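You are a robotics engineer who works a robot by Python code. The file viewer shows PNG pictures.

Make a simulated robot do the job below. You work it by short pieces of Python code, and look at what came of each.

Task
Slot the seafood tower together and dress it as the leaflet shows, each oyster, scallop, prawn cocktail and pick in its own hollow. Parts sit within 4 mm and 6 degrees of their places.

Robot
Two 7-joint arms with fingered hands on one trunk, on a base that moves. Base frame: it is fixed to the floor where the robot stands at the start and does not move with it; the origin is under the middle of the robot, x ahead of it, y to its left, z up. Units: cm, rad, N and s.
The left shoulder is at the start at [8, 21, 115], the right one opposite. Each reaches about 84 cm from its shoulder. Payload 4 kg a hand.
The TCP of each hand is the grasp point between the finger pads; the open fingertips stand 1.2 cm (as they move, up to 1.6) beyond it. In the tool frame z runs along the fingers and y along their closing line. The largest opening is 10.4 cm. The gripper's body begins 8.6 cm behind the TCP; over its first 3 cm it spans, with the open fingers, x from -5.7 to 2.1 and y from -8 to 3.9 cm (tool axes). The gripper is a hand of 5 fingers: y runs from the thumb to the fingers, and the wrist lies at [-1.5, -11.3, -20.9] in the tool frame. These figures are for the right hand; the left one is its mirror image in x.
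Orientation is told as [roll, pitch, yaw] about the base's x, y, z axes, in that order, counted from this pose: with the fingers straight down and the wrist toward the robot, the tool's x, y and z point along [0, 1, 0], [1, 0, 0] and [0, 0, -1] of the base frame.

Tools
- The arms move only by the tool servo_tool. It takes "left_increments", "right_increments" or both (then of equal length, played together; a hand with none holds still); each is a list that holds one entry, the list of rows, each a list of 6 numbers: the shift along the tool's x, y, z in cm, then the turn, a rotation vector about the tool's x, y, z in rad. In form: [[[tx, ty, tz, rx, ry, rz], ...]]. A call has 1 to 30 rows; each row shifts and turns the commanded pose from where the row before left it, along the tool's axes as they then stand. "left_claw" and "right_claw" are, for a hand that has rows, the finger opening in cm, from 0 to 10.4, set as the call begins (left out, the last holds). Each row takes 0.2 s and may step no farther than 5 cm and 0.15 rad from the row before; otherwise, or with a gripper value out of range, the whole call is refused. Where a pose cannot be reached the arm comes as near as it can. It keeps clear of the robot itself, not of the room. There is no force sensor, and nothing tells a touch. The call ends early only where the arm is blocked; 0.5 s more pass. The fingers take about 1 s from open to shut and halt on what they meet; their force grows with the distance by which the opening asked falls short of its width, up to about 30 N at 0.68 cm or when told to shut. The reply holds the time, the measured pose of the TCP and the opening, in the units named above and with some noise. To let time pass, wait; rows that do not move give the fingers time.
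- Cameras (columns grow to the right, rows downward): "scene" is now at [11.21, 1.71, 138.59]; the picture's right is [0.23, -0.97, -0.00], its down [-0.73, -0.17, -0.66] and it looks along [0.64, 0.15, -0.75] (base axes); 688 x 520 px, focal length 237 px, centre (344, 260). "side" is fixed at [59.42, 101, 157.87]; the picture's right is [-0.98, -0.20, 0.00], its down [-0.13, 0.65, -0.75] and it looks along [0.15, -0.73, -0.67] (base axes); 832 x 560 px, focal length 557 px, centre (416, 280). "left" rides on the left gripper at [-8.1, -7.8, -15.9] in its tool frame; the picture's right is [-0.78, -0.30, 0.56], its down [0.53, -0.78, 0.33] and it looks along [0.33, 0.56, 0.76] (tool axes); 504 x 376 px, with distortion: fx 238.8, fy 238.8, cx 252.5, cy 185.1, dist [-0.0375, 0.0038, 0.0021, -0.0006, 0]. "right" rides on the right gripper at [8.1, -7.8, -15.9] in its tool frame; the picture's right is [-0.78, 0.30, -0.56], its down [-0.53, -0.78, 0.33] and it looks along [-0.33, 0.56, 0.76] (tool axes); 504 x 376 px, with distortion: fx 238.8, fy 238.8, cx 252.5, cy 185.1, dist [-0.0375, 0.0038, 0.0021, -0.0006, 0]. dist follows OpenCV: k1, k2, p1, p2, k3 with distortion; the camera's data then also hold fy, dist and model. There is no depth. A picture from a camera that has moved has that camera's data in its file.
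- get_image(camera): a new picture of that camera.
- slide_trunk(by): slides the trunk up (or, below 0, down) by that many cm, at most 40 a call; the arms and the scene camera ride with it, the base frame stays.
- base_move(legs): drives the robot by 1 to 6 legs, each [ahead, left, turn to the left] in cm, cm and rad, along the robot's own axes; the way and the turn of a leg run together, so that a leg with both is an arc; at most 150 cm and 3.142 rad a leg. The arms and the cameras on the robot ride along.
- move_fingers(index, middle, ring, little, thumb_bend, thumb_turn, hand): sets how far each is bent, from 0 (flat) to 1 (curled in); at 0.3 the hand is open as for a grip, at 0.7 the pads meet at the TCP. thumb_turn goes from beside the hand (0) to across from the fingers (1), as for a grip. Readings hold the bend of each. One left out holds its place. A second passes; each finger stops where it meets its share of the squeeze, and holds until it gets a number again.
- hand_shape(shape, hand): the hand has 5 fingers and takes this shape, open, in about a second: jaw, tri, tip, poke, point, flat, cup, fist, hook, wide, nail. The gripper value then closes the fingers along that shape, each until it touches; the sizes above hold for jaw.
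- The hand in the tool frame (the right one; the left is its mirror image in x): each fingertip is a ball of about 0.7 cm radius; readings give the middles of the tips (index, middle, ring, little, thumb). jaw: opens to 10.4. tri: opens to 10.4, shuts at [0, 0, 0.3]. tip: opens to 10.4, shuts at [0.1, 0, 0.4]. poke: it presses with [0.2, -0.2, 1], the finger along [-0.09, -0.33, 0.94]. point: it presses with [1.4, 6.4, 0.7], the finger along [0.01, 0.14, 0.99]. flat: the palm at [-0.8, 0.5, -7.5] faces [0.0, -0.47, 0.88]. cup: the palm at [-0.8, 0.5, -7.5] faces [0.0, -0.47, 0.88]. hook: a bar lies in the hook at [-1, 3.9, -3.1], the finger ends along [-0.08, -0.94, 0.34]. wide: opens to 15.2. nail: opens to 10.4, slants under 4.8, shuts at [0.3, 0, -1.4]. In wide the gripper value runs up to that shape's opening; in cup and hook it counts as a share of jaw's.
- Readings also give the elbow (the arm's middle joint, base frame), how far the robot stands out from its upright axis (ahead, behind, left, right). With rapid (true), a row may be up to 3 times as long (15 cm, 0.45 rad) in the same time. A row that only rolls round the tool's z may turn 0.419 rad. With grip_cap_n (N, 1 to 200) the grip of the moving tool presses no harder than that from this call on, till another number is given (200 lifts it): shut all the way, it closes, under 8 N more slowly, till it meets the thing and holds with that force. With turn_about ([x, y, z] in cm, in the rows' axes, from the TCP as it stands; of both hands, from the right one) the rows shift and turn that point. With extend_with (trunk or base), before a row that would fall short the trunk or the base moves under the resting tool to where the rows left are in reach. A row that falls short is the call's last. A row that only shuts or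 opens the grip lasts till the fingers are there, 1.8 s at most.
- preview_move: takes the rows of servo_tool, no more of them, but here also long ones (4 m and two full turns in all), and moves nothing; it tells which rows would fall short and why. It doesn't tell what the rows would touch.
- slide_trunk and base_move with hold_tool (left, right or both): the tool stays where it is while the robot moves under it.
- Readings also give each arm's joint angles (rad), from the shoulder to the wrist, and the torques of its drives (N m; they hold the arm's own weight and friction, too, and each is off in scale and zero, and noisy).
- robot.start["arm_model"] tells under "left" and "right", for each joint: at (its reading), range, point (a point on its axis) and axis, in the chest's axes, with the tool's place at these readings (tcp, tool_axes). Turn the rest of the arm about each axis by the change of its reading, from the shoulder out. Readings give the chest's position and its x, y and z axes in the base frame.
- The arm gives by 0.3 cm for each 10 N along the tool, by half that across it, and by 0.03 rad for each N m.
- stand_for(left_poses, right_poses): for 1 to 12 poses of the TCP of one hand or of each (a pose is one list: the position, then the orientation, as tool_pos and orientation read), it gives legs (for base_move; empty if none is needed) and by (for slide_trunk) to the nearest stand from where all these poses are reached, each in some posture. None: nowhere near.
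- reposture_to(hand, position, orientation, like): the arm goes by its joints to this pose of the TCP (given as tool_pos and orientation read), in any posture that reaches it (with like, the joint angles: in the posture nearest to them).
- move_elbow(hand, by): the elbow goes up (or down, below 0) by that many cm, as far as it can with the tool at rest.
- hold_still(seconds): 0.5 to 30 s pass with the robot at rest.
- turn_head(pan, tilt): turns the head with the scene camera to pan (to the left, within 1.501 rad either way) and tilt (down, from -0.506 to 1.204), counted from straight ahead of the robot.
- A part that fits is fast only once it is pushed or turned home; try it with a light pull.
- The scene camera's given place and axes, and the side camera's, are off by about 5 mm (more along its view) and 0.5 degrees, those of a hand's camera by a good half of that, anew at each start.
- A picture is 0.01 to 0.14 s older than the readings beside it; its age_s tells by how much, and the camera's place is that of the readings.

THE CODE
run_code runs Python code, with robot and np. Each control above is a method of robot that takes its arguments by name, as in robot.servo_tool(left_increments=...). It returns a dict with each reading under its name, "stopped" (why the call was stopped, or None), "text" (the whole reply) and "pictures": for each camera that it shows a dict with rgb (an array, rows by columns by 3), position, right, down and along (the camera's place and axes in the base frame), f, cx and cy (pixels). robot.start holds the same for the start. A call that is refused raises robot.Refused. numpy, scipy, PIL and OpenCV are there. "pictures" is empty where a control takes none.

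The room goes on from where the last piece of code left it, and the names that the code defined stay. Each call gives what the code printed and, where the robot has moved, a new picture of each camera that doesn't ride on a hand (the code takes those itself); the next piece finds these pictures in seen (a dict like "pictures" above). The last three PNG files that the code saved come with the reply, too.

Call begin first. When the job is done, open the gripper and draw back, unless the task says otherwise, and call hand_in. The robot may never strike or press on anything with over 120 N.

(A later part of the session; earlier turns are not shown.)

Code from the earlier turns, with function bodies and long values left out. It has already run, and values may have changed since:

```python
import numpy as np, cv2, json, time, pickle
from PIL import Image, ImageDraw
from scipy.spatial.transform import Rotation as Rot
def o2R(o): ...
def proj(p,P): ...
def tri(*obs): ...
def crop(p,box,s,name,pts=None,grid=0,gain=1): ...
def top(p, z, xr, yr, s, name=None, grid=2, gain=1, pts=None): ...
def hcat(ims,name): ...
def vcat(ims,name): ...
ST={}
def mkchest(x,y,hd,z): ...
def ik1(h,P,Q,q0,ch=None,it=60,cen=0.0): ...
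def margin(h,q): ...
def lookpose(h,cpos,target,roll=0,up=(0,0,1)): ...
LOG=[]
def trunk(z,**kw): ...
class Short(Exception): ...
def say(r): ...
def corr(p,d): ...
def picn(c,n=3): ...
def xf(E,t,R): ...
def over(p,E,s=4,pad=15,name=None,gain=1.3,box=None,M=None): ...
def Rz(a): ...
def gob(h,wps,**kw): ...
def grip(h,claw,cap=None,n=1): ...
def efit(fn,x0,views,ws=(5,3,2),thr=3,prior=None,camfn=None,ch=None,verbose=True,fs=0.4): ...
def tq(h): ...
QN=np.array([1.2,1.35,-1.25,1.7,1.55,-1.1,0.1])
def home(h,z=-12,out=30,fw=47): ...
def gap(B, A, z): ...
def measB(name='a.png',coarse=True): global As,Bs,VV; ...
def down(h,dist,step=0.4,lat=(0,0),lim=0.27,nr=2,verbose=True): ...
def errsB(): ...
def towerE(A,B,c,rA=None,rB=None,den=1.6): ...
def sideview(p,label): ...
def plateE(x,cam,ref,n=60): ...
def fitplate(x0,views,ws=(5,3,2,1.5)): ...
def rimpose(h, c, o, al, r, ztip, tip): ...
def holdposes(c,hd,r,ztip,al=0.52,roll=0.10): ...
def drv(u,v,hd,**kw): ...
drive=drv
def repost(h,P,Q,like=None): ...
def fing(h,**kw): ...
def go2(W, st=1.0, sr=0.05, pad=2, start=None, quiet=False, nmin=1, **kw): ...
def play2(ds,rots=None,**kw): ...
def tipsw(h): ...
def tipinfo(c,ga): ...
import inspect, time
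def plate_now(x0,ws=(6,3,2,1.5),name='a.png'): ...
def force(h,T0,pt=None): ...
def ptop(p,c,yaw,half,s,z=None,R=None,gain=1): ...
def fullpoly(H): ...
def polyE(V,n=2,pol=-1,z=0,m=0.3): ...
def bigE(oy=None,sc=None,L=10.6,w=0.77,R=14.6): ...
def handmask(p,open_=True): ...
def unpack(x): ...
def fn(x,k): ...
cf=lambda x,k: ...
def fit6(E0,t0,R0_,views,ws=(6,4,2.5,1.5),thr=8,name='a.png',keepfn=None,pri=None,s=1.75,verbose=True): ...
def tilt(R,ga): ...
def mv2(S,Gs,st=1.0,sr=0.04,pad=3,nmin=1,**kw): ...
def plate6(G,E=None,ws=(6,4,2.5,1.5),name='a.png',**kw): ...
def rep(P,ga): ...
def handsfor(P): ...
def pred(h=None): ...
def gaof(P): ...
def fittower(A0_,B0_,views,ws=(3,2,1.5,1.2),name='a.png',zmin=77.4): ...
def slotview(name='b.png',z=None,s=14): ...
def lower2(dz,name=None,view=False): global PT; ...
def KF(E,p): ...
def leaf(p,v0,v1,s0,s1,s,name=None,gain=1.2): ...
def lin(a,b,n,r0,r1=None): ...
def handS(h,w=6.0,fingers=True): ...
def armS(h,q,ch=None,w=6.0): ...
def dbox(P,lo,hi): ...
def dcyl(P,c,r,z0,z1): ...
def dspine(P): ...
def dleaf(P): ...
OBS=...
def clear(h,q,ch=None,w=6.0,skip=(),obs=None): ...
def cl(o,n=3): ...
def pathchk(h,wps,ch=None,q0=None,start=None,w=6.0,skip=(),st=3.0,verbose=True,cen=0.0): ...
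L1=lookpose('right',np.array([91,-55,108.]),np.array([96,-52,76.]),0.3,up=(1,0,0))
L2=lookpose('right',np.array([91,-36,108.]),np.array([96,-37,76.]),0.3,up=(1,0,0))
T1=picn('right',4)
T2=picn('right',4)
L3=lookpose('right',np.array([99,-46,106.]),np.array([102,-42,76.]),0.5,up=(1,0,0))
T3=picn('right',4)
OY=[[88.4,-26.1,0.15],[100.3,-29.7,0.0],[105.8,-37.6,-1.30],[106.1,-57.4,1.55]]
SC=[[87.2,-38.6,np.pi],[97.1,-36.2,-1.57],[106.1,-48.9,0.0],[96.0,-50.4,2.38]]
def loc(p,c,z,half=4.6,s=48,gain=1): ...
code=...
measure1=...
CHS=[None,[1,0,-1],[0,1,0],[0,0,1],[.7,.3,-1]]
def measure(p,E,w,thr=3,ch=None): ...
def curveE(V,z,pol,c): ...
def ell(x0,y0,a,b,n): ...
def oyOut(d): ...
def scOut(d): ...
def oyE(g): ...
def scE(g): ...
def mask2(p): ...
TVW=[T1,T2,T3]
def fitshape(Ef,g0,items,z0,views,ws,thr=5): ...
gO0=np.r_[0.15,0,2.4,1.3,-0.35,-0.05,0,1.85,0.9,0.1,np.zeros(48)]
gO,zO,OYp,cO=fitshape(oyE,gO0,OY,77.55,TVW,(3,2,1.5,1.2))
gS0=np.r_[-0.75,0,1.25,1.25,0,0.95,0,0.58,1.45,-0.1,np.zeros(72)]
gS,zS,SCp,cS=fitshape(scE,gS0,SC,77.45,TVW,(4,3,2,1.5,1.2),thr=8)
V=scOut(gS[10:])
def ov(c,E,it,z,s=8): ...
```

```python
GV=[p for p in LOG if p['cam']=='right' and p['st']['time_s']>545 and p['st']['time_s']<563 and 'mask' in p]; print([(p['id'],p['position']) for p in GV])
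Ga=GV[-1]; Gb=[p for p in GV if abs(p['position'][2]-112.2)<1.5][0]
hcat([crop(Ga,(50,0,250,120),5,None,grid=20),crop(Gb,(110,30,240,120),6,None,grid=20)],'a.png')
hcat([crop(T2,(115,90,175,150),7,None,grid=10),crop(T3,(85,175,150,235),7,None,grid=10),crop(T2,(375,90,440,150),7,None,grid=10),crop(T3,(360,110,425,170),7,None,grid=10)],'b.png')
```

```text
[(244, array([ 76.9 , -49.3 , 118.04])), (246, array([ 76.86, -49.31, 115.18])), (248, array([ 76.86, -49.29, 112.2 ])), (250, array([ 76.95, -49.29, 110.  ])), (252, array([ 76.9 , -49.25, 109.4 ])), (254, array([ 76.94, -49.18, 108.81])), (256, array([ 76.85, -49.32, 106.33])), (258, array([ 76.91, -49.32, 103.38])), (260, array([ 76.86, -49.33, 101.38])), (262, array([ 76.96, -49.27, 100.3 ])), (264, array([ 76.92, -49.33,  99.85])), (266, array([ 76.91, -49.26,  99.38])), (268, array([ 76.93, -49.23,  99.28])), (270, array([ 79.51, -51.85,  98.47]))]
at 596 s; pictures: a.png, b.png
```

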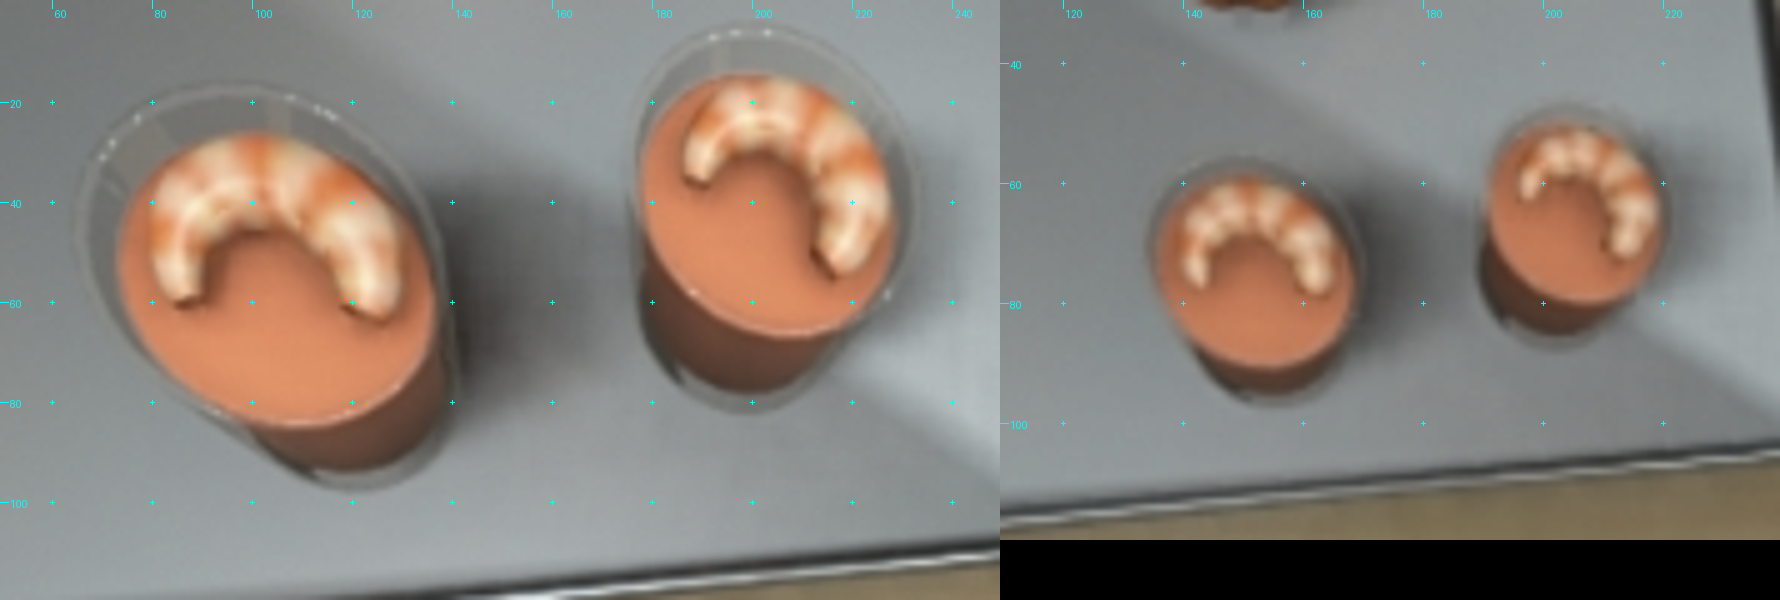

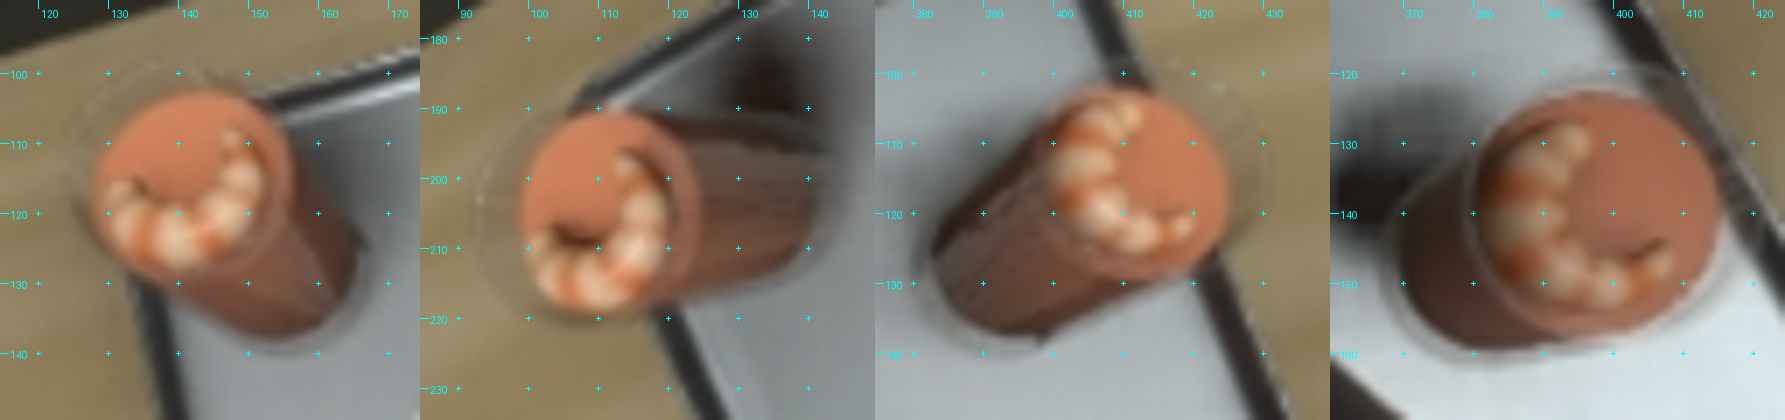

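```python
C0=[tri((T2,(142,116)),(T3,(110.5,205))),tri((T2,(412,116)),(T3,(398,140))),tri((Ga,(203,41)),(Gb,(205,65))),tri((Ga,(105,55)),(Gb,(152,74.5)))]
for c in C0: print(c)
views=[T1,T2,T3,Ga,Gb]; n=5; sig=np.tile([.045]*3+[.001]*3,n); c0=np.array([c[0][:2] for c in C0])
vis=[[0],[0,1],[0,1],[2,3],[2,3]]
def fn(x,k): return np.vstack([xf(curveE(ell(0,0,1.85+x[1],1.85+x[1],36),0,-1,1),[*(c0[i]+x[2+2*i:4+2*i]),80.5+x[0]],np.eye(3)) for i in vis[k]])
cf=lambda x,k:corr(views[k],x[10+6*k:16+6*k])
x=efit(fn,np.zeros(10+6*n),views,ws=(4,3,2,1.5),thr=8,camfn=cf,prior=lambda x:x[10:]/sig*0.6)
CK=c0+x[2:10].reshape(4,2); zF=80.5+x[0]; rF=1.85+x[1]; print(CK,zF,rF)
def circ(c,z,r): return xf(curveE(ell(0,0,r,r,48),0,-1,1),[c[0],c[1],z],np.eye(3))
def gl(c): return np.vstack([circ(c,zF,rF),circ(c,81.65,2.08),circ(c,75.15,1.8)])
hcat([over(cf(x,3),gl(CK[3]),6,pad=4),over(cf(x,3),gl(CK[2]),6,pad=4),over(cf(x,2),gl(CK[0]),8,pad=4),over(cf(x,1),gl(CK[1]),8,pad=4)],'a.png')
# cap and tray rim
hcat([crop(T1,(0,295,70,370),7,None,grid=10,gain=1.4),crop(T2,(60,275,145,355),7,None,grid=10,gain=1.4),crop(T1,(70,305,110,345),7,None,grid=10),crop(T2,(160,285,200,325),7,None,grid=10)],'b.png')
```

```text
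(array([107.9 , -26.19,  80.18]), array([0.05, 0.05]))
(array([ 98.  , -58.71,  79.99]), array([0.07, 0.07]))
(array([ 87.4 , -56.05,  79.35]), array([0.01, 0.01]))
(array([ 86.39, -49.32,  80.08]), array([0., 0.]))
fit n [27, 55, 56, 72, 72] mad [0.26 0.13 0.12 0.14 0.12]
[[107.99 -26.1 ]
 [ 98.09 -58.61]
 [ 87.2  -56.01]
 [ 86.41 -49.33]] 79.89556812539188 1.840206619565201
at 596 s; pictures: b.png
```

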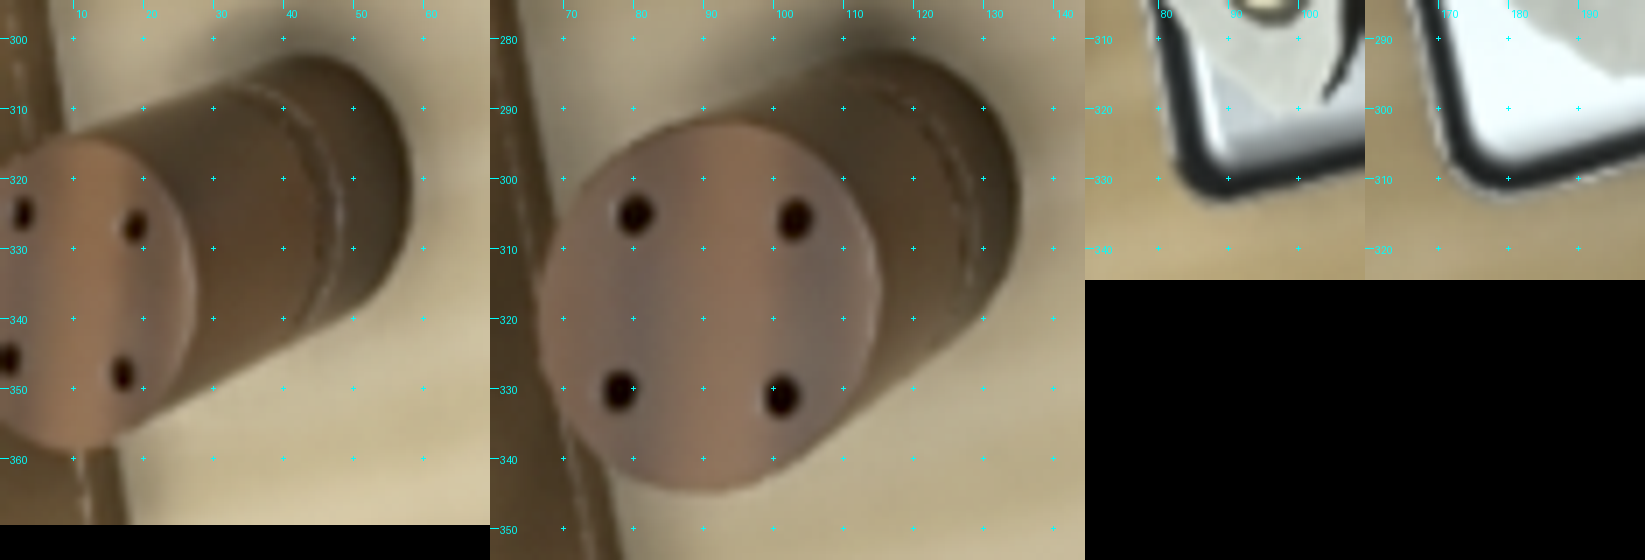

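```python
Hs=[tri((T1,a),(T2,b)) for a,b in[((2.8,325),(80.3,305.2)),((18.8,326.8),(103,305.8)),((17,347.8),(101.2,331)),((0.8,346),(78,330.3))]]
for c in Hs: print(c)
CAPH=np.array([c[0] for c in Hs]); print(CAPH.mean(0))
print('tray corner',tri((T1,(87,332)),(T2,(177,310.5))))
hcat([over(cf(x,3),gl(CK[3]),5,pad=4),over(cf(x,3),gl(CK[2]),5,pad=4),over(cf(x,2),gl(CK[0]),6,pad=4),over(cf(x,1),gl(CK[1]),6,pad=4)],'a.png')
hcat([top(T2,z,(81,91),(-20,-9),50,None,grid=1,gain=1.4) for z in (CAPH[:,2].mean(),76.4,74.87)],'b.png')
```

```text
(array([ 87.88, -14.12,  79.93]), array([0.02, 0.02]))
(array([ 87.09, -16.7 ,  79.93]), array([0.01, 0.01]))
(array([ 84.52, -15.95,  79.99]), array([0.01, 0.01]))
(array([ 85.29, -13.33,  79.97]), array([0., 0.]))
[ 86.19 -15.02  79.96]
tray corner (array([ 83.36, -23.33,  76.34]), array([0.03, 0.03]))
at 596 s; pictures: a.png, b.png
```

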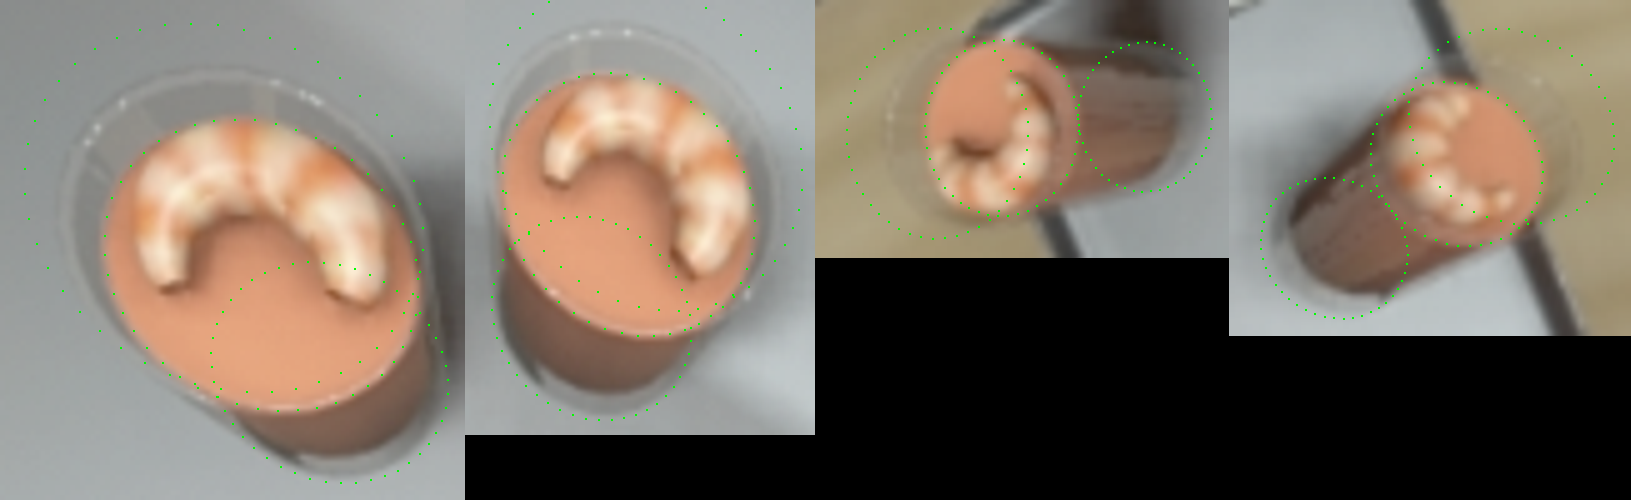

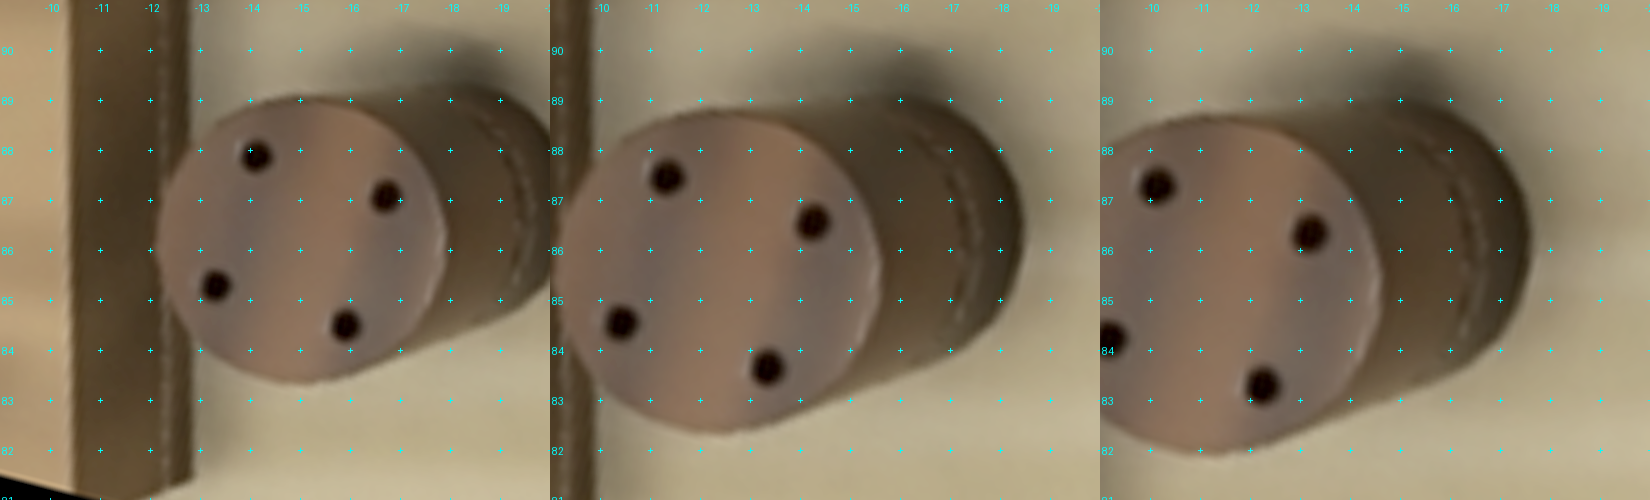

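```python
CAP0=np.array([86.2,-15.02,79.96])
gob('right',[(np.array([90,-50,100.]),o2R([0,0,0]))],pad=1)
say(robot.hand_shape(shape='tri',hand='right'))
for w in (7.5,6.2,4.6,3.6): grip('right',w)
p=picn('right'); t,R=p['tool']; crop(p,(180,120,400,330),5,'a.png',pts=proj(p,np.array(ST['right_fingertips'])@R.T+t),gain=1.6)
p=picn('side',4); q=proj(p,t)[0]; crop(p,(q[0]-60,max(0,q[1]-110),q[0]+80,q[1]+30),8,'b.png',gain=1.6)
```

```text
right pos [ 90.17 -50.12  99.97] ori [-0.0, 0.003, 0.003] open 3.17 err [ 0.17 -0.12 -0.03] 0.004 q [ 0.67  1.28 -1.73  1.49  0.72 -1.02  1.07] elb [ 60.68 -75.68 125.6 ] t 598
right open 7.66 tips [[0.89, 4.44, 0.4], [-0.85, 4.49, 0.37], [-2.53, -0.63, -5.55], [-3.62, -0.81, -6.15], [0.04, -4.44, 0.38]] bend [0.41, 0.41, 0.95, 0.96, 0.4, 0.99]
right open 6.09 tips [[0.8, 3.79, 0.4], [-0.87, 3.76, 0.47], [-2.5, -0.65, -5.59], [-3.62, -0.81, -6.15], [0.03, -3.86, 0.23]] bend [0.46, 0.47, 0.95, 0.96, 0.48, 0.99]
right open 4.58 tips [[0.82, 2.91, 0.42], [-0.85, 2.99, 0.42], [-2.5, -0.65, -5.59], [-3.62, -0.81, -6.15], [-0.02, -2.96, 0.29]] bend [0.52, 0.53, 0.95, 0.96, 0.52, 1.0]
right open 3.43 tips [[0.77, 2.51, 0.54], [-0.92, 2.48, 0.4], [-2.5, -0.65, -5.59], [-3.62, -0.81, -6.15], [0.04, -2.63, 0.35]] bend [0.55, 0.56, 0.95, 0.96, 0.57, 1.0]
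at 604 s; pictures: scene, side, a.png, b.png
```

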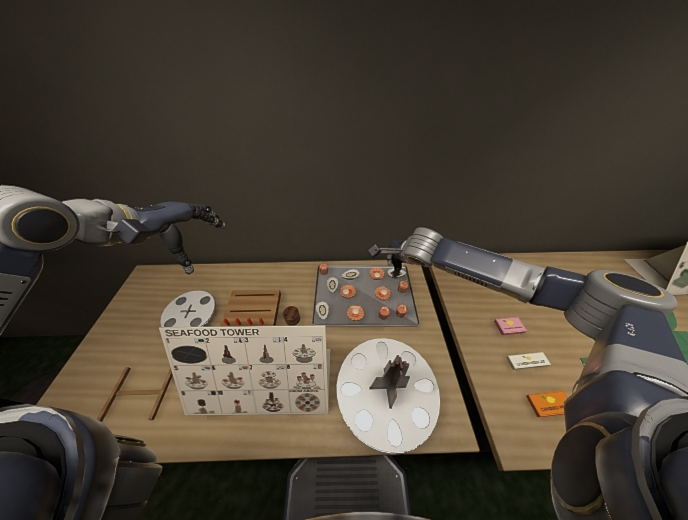

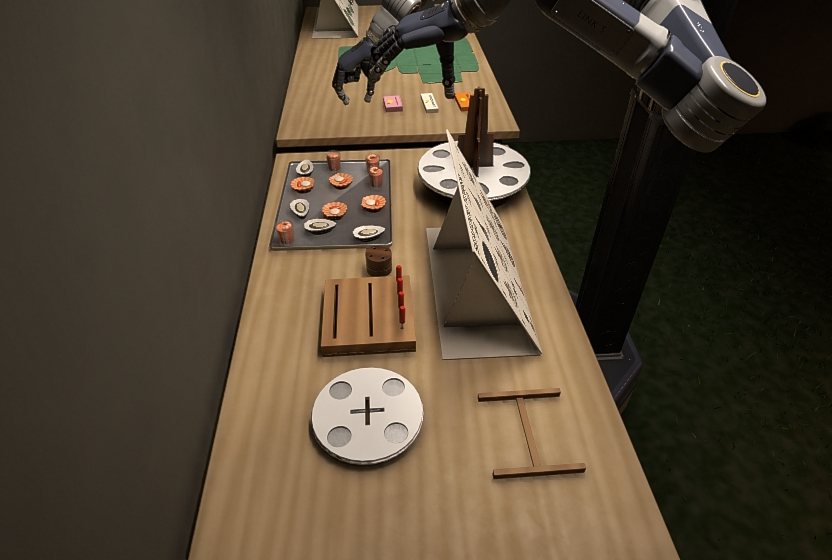

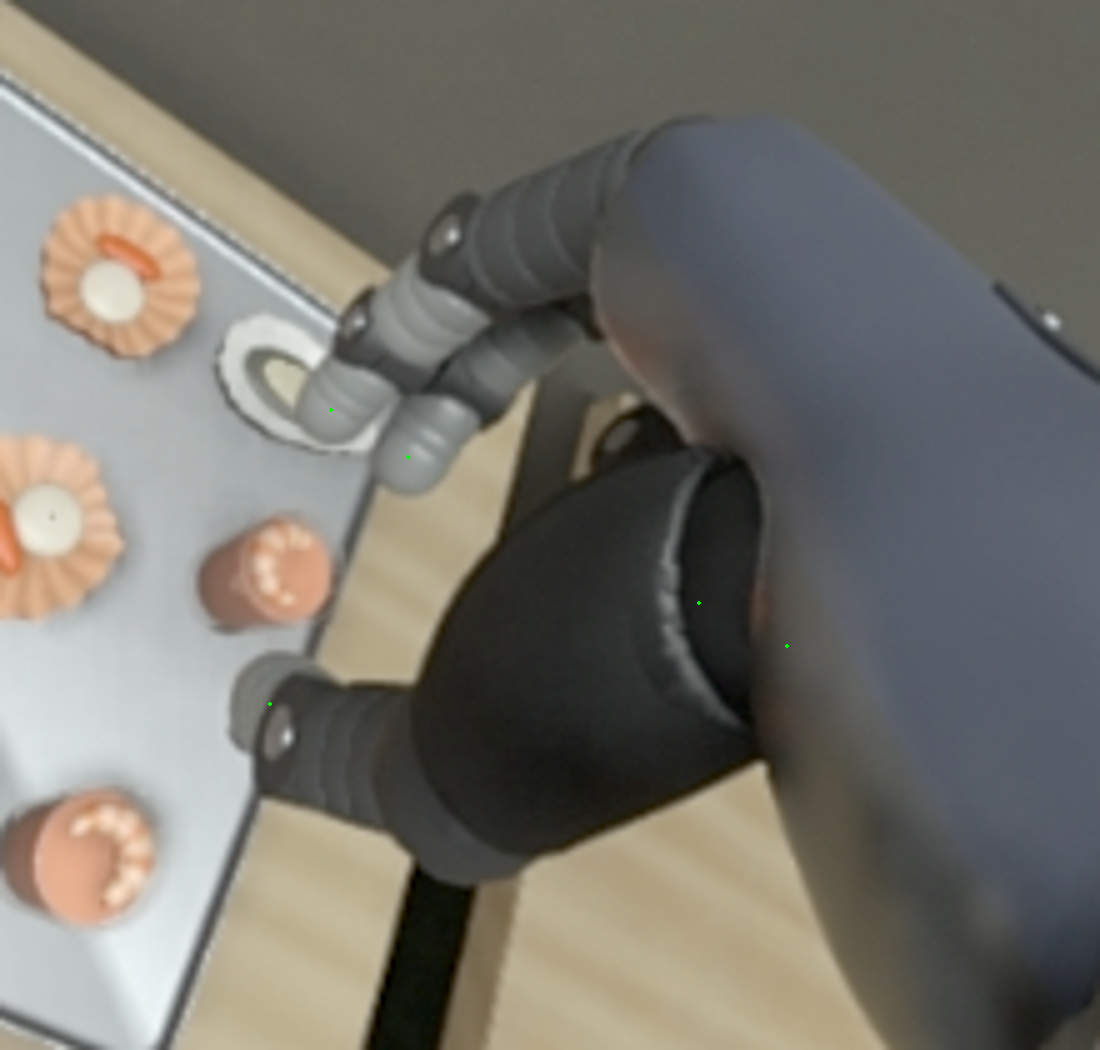

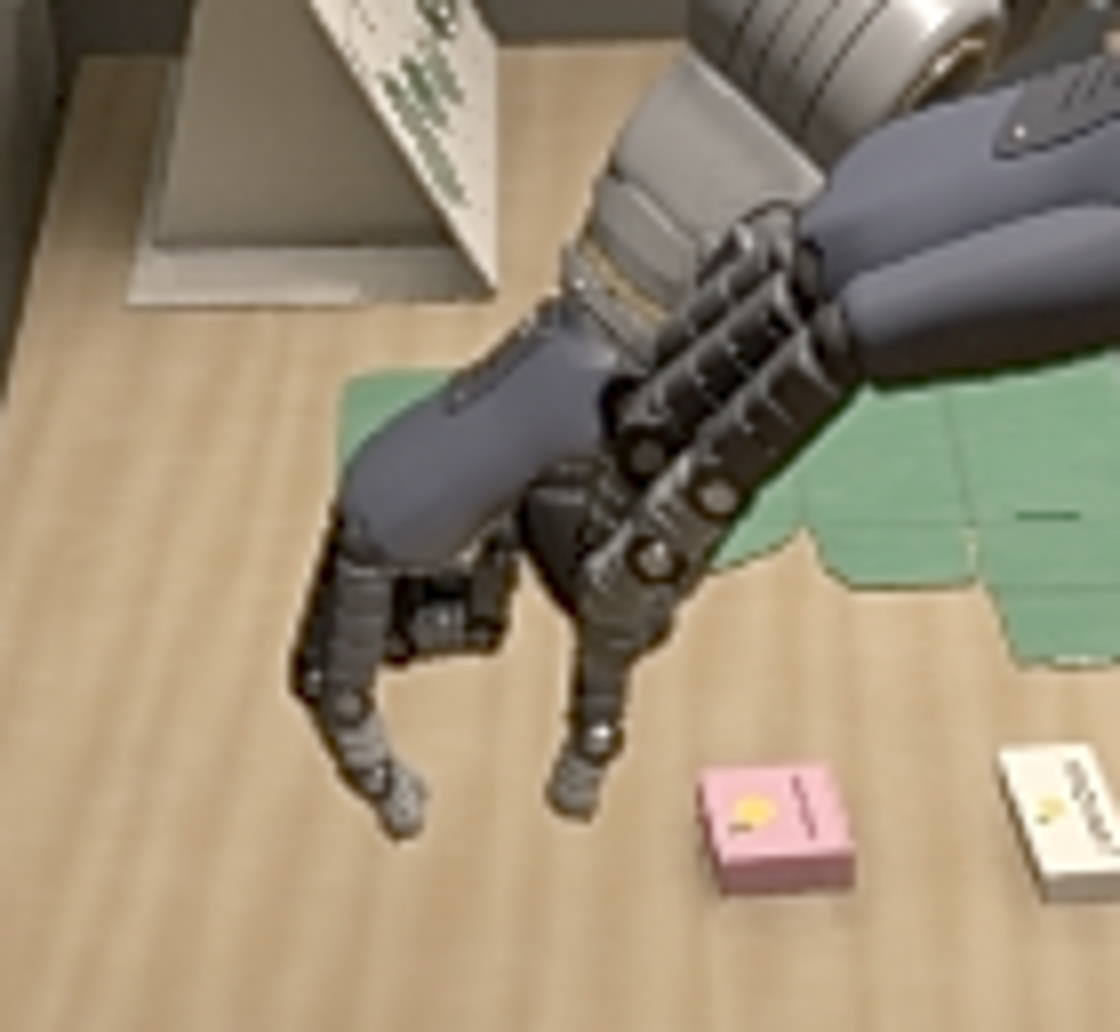

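```python
code='''
SHAPE={'left':'tri','right':'tri'}
def handS(h,w=6.0,fingers=True):
    y=w/2+0.7; S=[lin([-1.5,-11.3,-20.9],[-1.5,-5,-13.5],4,4.6,3.5)]
    for x in(0.6,-1.6,-3.9): S.append(lin([x,-3.5,-12],[x,2.4,-8.2],4,1.8,1.7))
    sh=SHAPE[h]; act={'jaw':((0.7,0.3),(-1.1,0.4),(-2.8,0),(-4.3,-1.5)),'tri':((0.85,0.4),(-0.85,0.4)),'tip':((0.1,0.4),),'nail':((0.2,0.4),)}[sh]
    for x,z in act:
        yp=max(y*0.75+2.6,3.0); pp=[x*1.1-(0 if sh=='jaw' else 0.1),yp,-3.4+min(z,0)]; dp=[x,min(y+0.9,yp),z-1.4]
        S+=[lin([x*1.2,3.2,-7.5],pp,4,1.1,0.95),lin(pp,dp,3,0.95,0.85),lin(dp,[x,y,z],3,0.85,0.72)]
    for x in (-1.0,-2.7,-4.5)[len(act)-1:]: S.append(lin([x,3.2,-4.4],[x+.3,-0.7,-5.4],4,1.0))
    S+=[lin([0.5,-5.5,-10],[0,-max(y+0.9,3.4),-5],4,2.0,1.3),lin([0,-max(y+0.9,3.4),-5],[0,-y-0.7,-1.5],4,1.1,0.9),lin([0,-y-.7,-1.5],[0,-y,0.3],3,0.9,0.72)]
    S.append(np.array([[8.4,-8.4,-16.7,2.6]])); S.append(lin([8.4,-8.4,-17.5],[1.5,-8,-16.5],4,1.3))
    S=np.vstack(S)
    if h=='left': S[:,0]*=-1
    return S
ITEMS={}
def ditem(P,kind,c):
    if kind=='O':
        p=(P-[c[0],c[1],0])@Rz(c[3]); a=np.min([np.hypot(p[:,0]-x,p[:,1])-r for x,r in((1.4,2.35),(0.3,2.35),(-1,2.05),(-2.1,1.55),(-3.1,0.8))],0); b=P[:,2]-c[2]
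        return np.hypot(np.maximum(a,0),np.maximum(b,0))+np.minimum(np.maximum(a,b),0)
    r,hh={'S':(3.12,2.4),'C':(2.0,5.6),'K':(2.87,5.1)}[kind]; return dcyl(P,c,r,c[2]-hh,c[2])
def dtray(P):
    p=(P-[96.9,-42.9,0])@Rz(-0.012); o=dbox(p,[-14.1,-19.6,74],[14.1,19.6,76.35]); i=-np.maximum(np.abs(p[:,0])-13.3,np.abs(p[:,1])-18.8)
    return np.minimum(np.where(i>0,np.hypot(i,np.maximum(P[:,2]-76.35,0)),o),np.where(o<3,P[:,2]-75.25,99))
def allobs():
    o=dict(OBS); o['tray']=dtray
    for k,c in ITEMS.items(): o[k]=(lambda P,k=k,c=c:ditem(P,k[0],c))
    return o
def clearS(S,skip=()):
    return {k:float((f(S[:,:3])-S[:,3]).min()) for k,f in allobs().items() if k not in skip}
def clear(h,q,ch=None,w=6.0,skip=()): return clearS(np.vstack(armS(h,q,ch,w)),skip)
def clearH(h,P,Q,w,skip=()):
    H=handS(h,w); H[:,:3]=H[:,:3]@Q.T+P; return clearS(H,skip)
'''
open('/workdir/c2.py','w').write(code); exec(code)
for i in range(4):
    ITEMS['O%d'%(i+1)]=np.array([*OYp[i,:2],zO,OYp[i,2]]); ITEMS['S%d'%(i+1)]=np.array([*SCp[i,:2],zS,SCp[i,2]]); ITEMS['C%d'%(i+1)]=np.array([*CK[i],80.8,0])
ITEMS['K']=np.r_[CAP0,-0.293]
BC=np.array([60.59,-46.73]); BYAW=0.028; ZB=82.13
def hollow(kind,k):
    a=BYAW+k*np.pi/2+(np.pi/4 if kind=='S' else 0); r=10.63 if kind=='O' else 10.95
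    return np.array([BC[0]+r*np.cos(a),BC[1]+r*np.sin(a),ZB-0.6+2.3,a])
def gpose(c,typ,gx=0.6,dz=-0.15):
    # typ +1: the item's x along the tool's +x
    return np.r_[c[:2]+gx*np.array([np.cos(c[3]),np.sin(c[3])]),c[2]+dz],o2R([0,0,c[3]-typ*np.pi/2])
for h in('right','left'):
  for typ in(1,-1):
    print(h,typ)
    for k in('O1','O2','O3','O4'): print('  pick',k,cl(clearH(h,*gpose(ITEMS[k],typ),5.9,(k,))))
    for k in range(4): print('  place',k,cl(clearH(h,*gpose(hollow('O',k),typ),5.9,('big',))))
```

```text
right 1
  pick O1 tray 0.2 table 1.4 K 3.3
  pick O2 S2 0.0 tray 1.0 O3 1.3
  pick O3 wall -4.9 tray 0.4 S2 1.1
  pick O4 tray -0.1 C2 0.9 table 1.4
  place 0 spine 1.1 leaf 1.4 table 7.7
  place 1 spine 1.1 leaf 3.4 table 7.7
  place 2 spine 1.1 table 7.7 leaf 14.5
  place 3 spine 1.1 table 7.7 tray 18.6
right -1
  pick O1 tray -0.0 table 1.4 K 2.5
  pick O2 C1 0.2 S2 0.8 tray 1.0
  pick O3 tray 0.2 table 1.4 S2 1.9
  pick O4 wall -6.0 C2 -0.1 tray 0.0
  place 0 spine 3.8 table 7.7 C4 11.0
  place 1 leaf -0.3 spine 3.8 table 7.7
  place 2 spine 3.8 table 7.7 leaf 10.6
  place 3 spine 3.8 table 7.7 tray 18.2
left 1
  pick O1 tray 0.2 table 1.4 K 3.3
  pick O2 S2 0.0 tray 1.0 O3 1.3
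  pick O3 wall -5.7 tray 0.4 S2 1.1
  pick O4 tray -0.1 C2 0.9 table 1.4
  place 0 leaf 2.0 spine 3.8 table 7.7
  place 1 leaf 0.1 spine 3.8 table 7.7
  place 2 spine 3.8 table 7.7 leaf 14.6
  place 3 spine 3.8 table 7.7 leaf 16.8
left -1
  pick O1 tray -0.0 table 1.4 K 2.5
  pick O2 S2 0.8 tray 1.0 table 1.4
  pick O3 tray 0.2 table 1.4 S2 1.9
  pick O4 wall -6.0 C2 -0.2 tray 0.0
  place 0 spine 1.1 table 7.7 tray 11.6
  place 1 leaf -1.7 spine 1.1 table 7.7
  place 2 spine 1.1 table 7.7 leaf 12.1
  place 3 spine 1.1 table 7.7 tray 18.2
at 604 s; pictures: none, as the robot has not moved
```

```python
QW=np.array([0.67,1.28,-1.73,1.49,0.72,-1.02,1.07])
def feas(h,P,Q,st,w=5.9,skip=(),q0=None):
    ch=mkchest(*st); best_=None
    for s in ([QW,QN] if q0 is None else [q0]):
        q,e=ik1(h,P,Q,s,ch,it=40,cen=0.25)
        if e<0.2:
            A,H=armS(h,q,ch,w); c=clearS(A,skip); m=margin(h,q); sc=min(m,0.45)*10+min(min(c.values()),5)*0.7
            if best_ is None or sc>best_[0]: best_=(sc,m,c,q)
            if m>0.3: break
    return best_
def okbase(u,v): return min(np.hypot(u-a,v-b) for a,b in((48.5,54.5),(50.3,-65.5),(46.3,-77)))>30
def search(h,poses,us=(26,32,37),vs=(-55,-45,-35,-25,-15),hs=(-0.4,0,0.4),zs=(118,126,134),n=4):
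    out=[]
    for u in us:
      for v in vs:
        if not okbase(u,v): continue
        for hd in hs:
          for z in zs:
            rs=[]
            for P,Q in poses:
                r=feas(h,P,Q,(u,v,hd,z))
                if r is None: break
                rs.append(r)
            else: out.append((min(r[0] for r in rs),(u,v,hd,z),rs))
    out.sort(key=lambda o:-o[0])
    for o in out[:n]: print(' ',o[1],'%.1f'%o[0],*['| m %.2f %s %s'%(r[1],cl(r[2],1),r[3]) for r in o[2]])
    return out
t0=time.time()
print('O4');o=search('right',[gpose(ITEMS['O4'],1)],us=(32,37),vs=(-37,-28),hs=(-0.3,0,0.3))
print('H1');o=search('right',[gpose(hollow('O',1),1)],us=(10,20,32),vs=(-37,-25),hs=(-0.3,0,0.3),zs=(126,134,142))
print('O3');o=search('right',[gpose(ITEMS['O3'],-1)],us=(32,37),vs=(-37,-25,-15),hs=(-0.3,0,0.3))
print('H3');o=search('right',[gpose(hollow('O',3),-1)],us=(10,20,32),vs=(-37,-25),hs=(-0.3,0,0.3),zs=(126,134,142))
print(time.time()-t0)
```

```text
O4
  (32, -37, 0.3, 118) 8.0 | m 0.80 spine 10.2 [ 0.83  1.15 -1.57  0.84  0.91 -0.71  0.57]
  (32, -37, 0.3, 126) 8.0 | m 0.52 spine 12.5 [ 0.69  1.04 -1.58  0.55  0.97 -0.51  0.47]
  (32, -28, 0.3, 118) 8.0 | m 0.70 spine 5.3 [ 0.95  1.18 -1.59  0.74  1.16 -0.64  0.24]
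  (37, -37, 0, 118) 8.0 | m 0.76 spine 11.9 [ 0.44  1.15 -1.54  0.79  0.87 -0.73  0.62]
H1
  (10, -37, -0.3, 126) 8.0 | m 0.93 spine 7.6 [-0.19  1.01 -1.55  1.12  0.43 -1.08  1.27]
  (10, -37, -0.3, 134) 8.0 | m 0.84 spine 8.1 [-0.29  0.89 -1.53  0.87  0.32 -0.88  1.3 ]
  (10, -37, 0, 126) 8.0 | m 0.79 spine 6.7 [ 0.26  0.93 -1.66  1.41  0.31 -1.22  1.38]
  (10, -37, 0, 134) 8.0 | m 0.93 spine 7.5 [ 0.2   0.77 -1.63  1.18  0.15 -1.04  1.39]
O3
  (32, -37, 0.3, 118) 8.0 | m 0.68 spine 6.3 [ 0.45  1.16 -1.53  0.71  0.96 -0.69  0.51]
  (32, -25, 0.3, 126) 8.0 | m 0.48 spine 5.3 [ 0.6   1.05 -1.6   0.52  1.29 -0.46  0.03]
  (37, -37, 0, 118) 8.0 | m 0.54 spine 6.8 [ 0.02  1.17 -1.49  0.58  0.98 -0.68  0.49]
  (37, -37, 0.3, 118) 8.0 | m 0.98 spine 7.5 [ 0.6   1.11 -1.58  1.02  0.75 -0.79  0.72]
H3
  (10, -37, -0.3, 126) 8.0 | m 0.88 spine 10.3 [ 0.52  0.98 -1.68  1.37  0.54 -0.87  0.83]
  (10, -37, -0.3, 134) 8.0 | m 0.88 spine 10.3 [ 0.45  0.84 -1.69  1.14  0.42 -0.69  0.83]
  (10, -37, -0.3, 142) 8.0 | m 0.77 spine 10.3 [ 0.29  0.74 -1.65  0.8   0.36 -0.45  0.88]
  (10, -37, 0, 126) 8.0 | m 0.74 spine 10.3 [ 1.07  0.93 -1.83  1.62  0.42 -0.92  0.87]
16.8978750705719
at 604 s; pictures: none, as the robot has not moved
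```

```python
code='''
MODEL={'O':oyE(gO),'S':scE(gS)}
def shot(h,n=3):
    p=picn(h,n); p['mask']=mask2(p); return p
def fititem(kind,c,views,R0_=None,free=(1,1,0,0,0,1),ws=(5,3,2,1.5),name='a.png',s=8,thr=5,E=None,sd=(1,1,.1,.03,.03,1),verbose=True):
    E=MODEL[kind] if E is None else E; R0_=Rz(c[3]) if R0_ is None else R0_; t0=np.array(c[:3],float); n=len(views)
    pr=np.array([(0.3/s_ if f else 300) for f,s_ in zip(free,sd)]); sig=np.tile([.02]*3+[.0005]*3,n)
    S=lambda x:(t0+x[:3],Rot.from_rotvec(x[3:6]).as_matrix()@R0_); cf=lambda x,k:corr(views[k],x[6+6*k:12+6*k])
    x=efit(lambda x,k:xf(E,*S(x)),np.zeros(6+6*n),views,ws=ws,thr=thr,camfn=cf,prior=lambda x:np.r_[x[:6]*pr,x[6:]/sig*0.6],verbose=verbose)
    t,R=S(x); eu=Rot.from_matrix(R).as_euler('ZYX')
    if verbose: print(kind,'at',t,'yaw %.3f pitch %.3f roll %.3f'%tuple(eu),'moved',x[:3])
    fititem.ims=[over(cf(x,k),xf(E,t,R),s,pad=14,gain=1.2) for k in range(n)]
    if name: save(hcat(fititem.ims,None),name)
    return t,R
def save(im,name):
    f=min(1,1750/im.width,1400/im.height)
    if f<1: im=im.resize((int(im.width*f),int(im.height*f)),Image.LANCZOS)
    im.save(name)
def yawof(R): return np.arctan2(R[1,0],R[0,0])
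def safe(h,wps,w=5.9,skip=(),minc=0.8,**kw):
    e,m,c,q=pathchk(h,wps,w=w,skip=skip,cen=0.1)
    if e>0.3 or min(c.values())<minc: raise Short('path not clear')
    return gob(h,wps,**kw)
def up(P,z): return np.array([P[0],P[1],z])
'''
open('/workdir/g.py','w').write(code); exec(code)
gob('right',[(np.array([85,-55,112.]),o2R([0,0,0]))],pad=1,claw=5.8,quiet=True)
drive(37,-37,0.2); trunk(124)
G=gpose(ITEMS['O4'],1,dz=-0.05)
safe('right',[(up(G[0],100),G[1]),(up(G[0],84),G[1])],pad=2)
p=shot('right'); t,R=fititem('O',ITEMS['O4'],[p]); crop(p,None,2,'b.png')
```

```text
robot [ 36.73 -36.8    0.2  133.84]
robot [ 36.82 -36.99   0.2  124.35]
path err 0.00 margin 0.68 C2 3.2 wall 3.6 O4 5.5 tray 6.5 q [ 0.81  1.08 -1.52  1.03  0.73 -0.81  0.65]
right pos [106.16 -56.6   83.9 ] ori [0.003, 0.002, -0.014] open 5.69 err [ 0.05  0.38 -0.1 ] 0.005 q [ 0.81  1.18 -1.69  1.05  0.83 -0.75  0.77] elb [ 70.03 -73.79 113.41] t 613
fit n [77] mad [0.11]
O at [106.06 -57.39  77.5 ] yaw 1.551 pitch -0.000 roll 0.000 moved [-0.04  0.19 -0.  ]
at 613 s; pictures: scene, side, a.png, b.png
```

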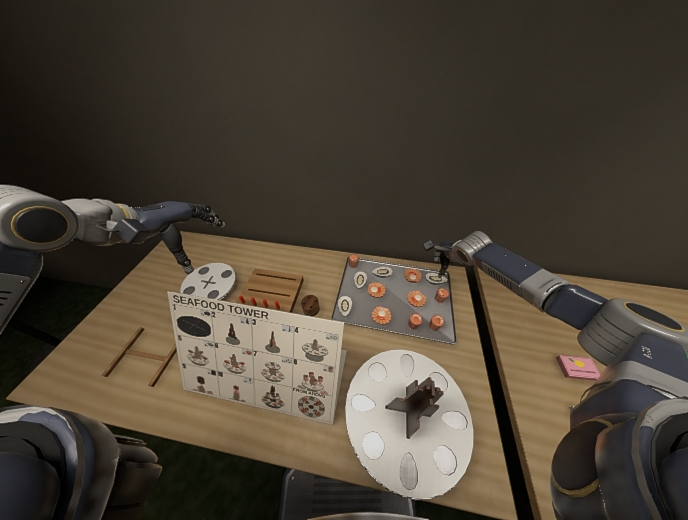

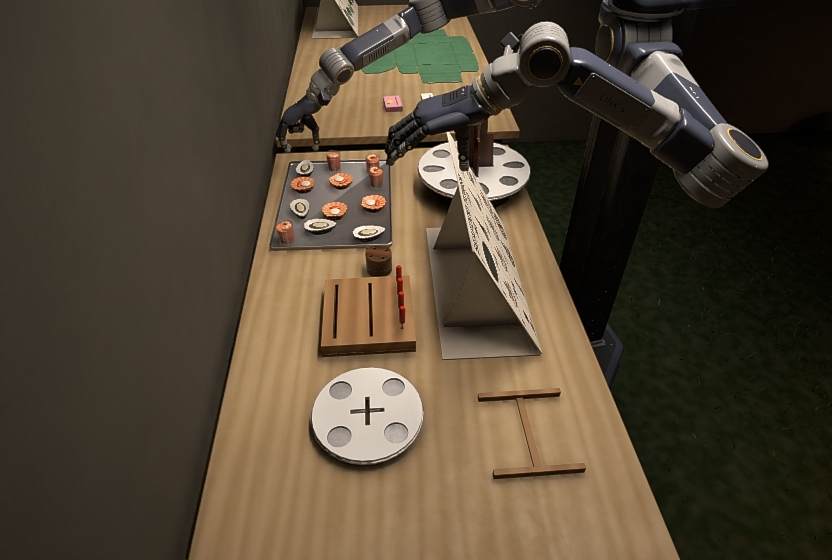

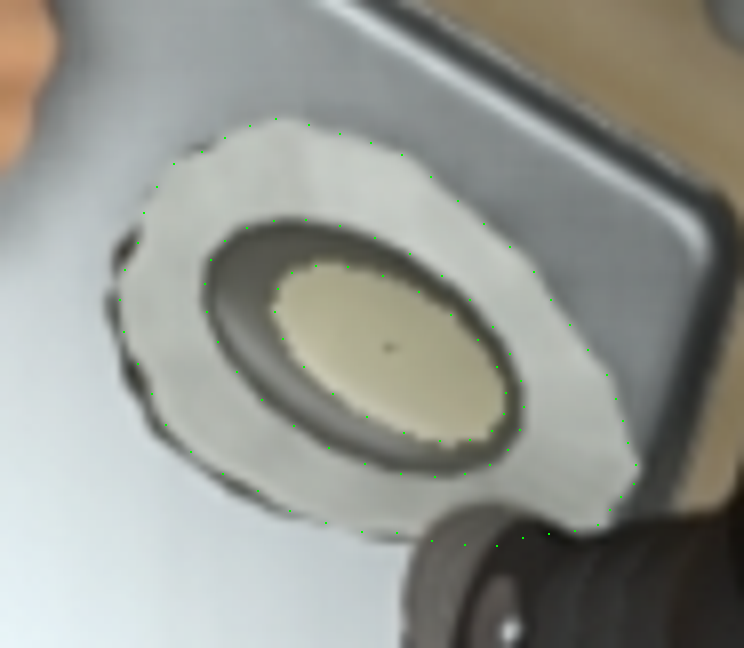

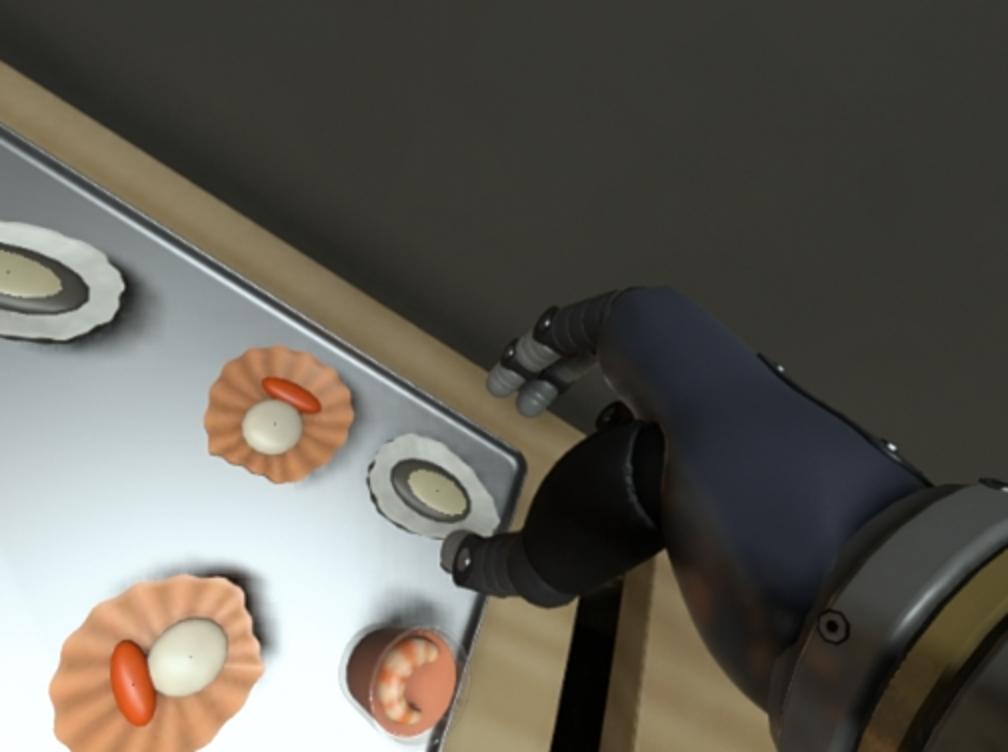

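```python
c=np.r_[t,yawof(R)]; G=gpose(c,1,dz=-0.05)
gob('right',[(up(G[0],80),G[1]),G],st=1.2,pad=2)
p=shot('right'); t,R=fititem('O',c,[p]); tt,TR=p['tool']; print('item in tool',(t-tt)@TR, ST['right_fingertips'])
```

```text
right pos [106.08 -56.89  78.39] ori [-0.001, 0.014, -0.018] open 5.82 err [ 0.01 -0.1   0.94] 0.014 q [ 0.75  1.09 -1.71  0.88  0.82 -0.64  0.73] elb [ 70.57 -71.66 110.49] t 616
Traceback (most recent call last):
  File "code146", line 3, in <module>
    gob('right',[(up(G[0],80),G[1]),G],st=1.2,pad=2)
    ~~~^^^^^^^^^^^^^^^^^^^^^^^^^^^^^^^^^^^^^^^^^^^^^
Short: fell short
at 616 s; pictures: scene, side
```

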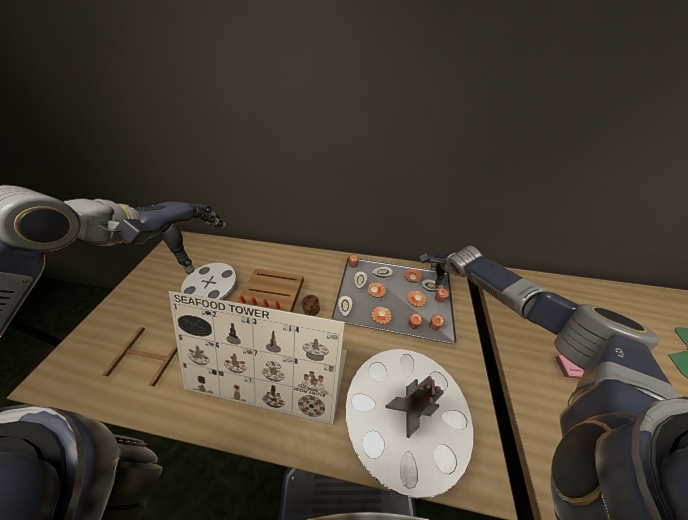

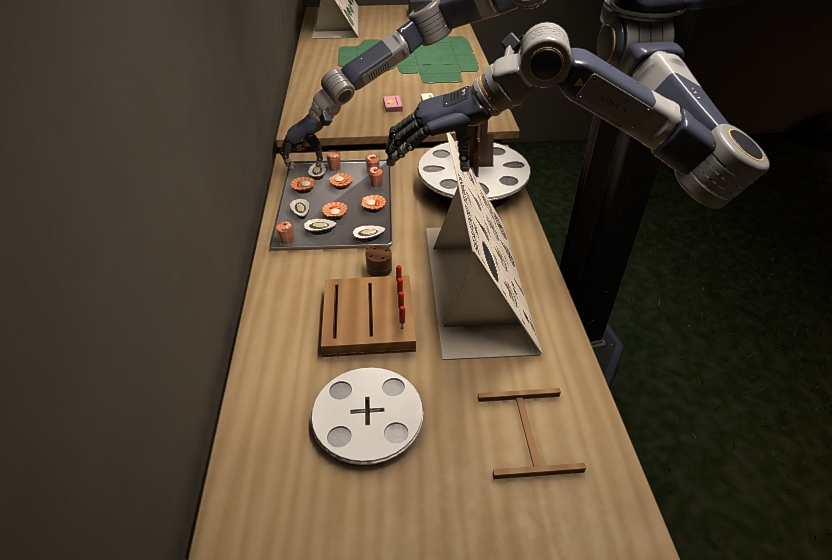

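```python
p=shot('right'); crop(p,(130,110,380,340),5,'a.png',gain=1.3,pts=proj(p,tipsw('right')))
print(tipsw('right'),ST['right_fingertips'],tq('right'))
crop(picn('side',4),(265,120,365,200),14,'b.png',gain=1.3)
```

```text
[[109.61 -56.19  77.99]
 [109.67 -57.91  77.98]
 [105.37 -59.45  83.93]
 [105.27 -60.54  84.6 ]
 [102.18 -56.98  78.23]] [[0.81, 3.54, 0.4], [-0.91, 3.63, 0.41], [-2.53, -0.72, -5.48], [-3.62, -0.81, -6.15], [-0.12, -3.88, 0.26]] [-1.35  4.36 -1.    0.81  0.18 -0.47 -0.33]
at 616 s; pictures: a.png, b.png
```

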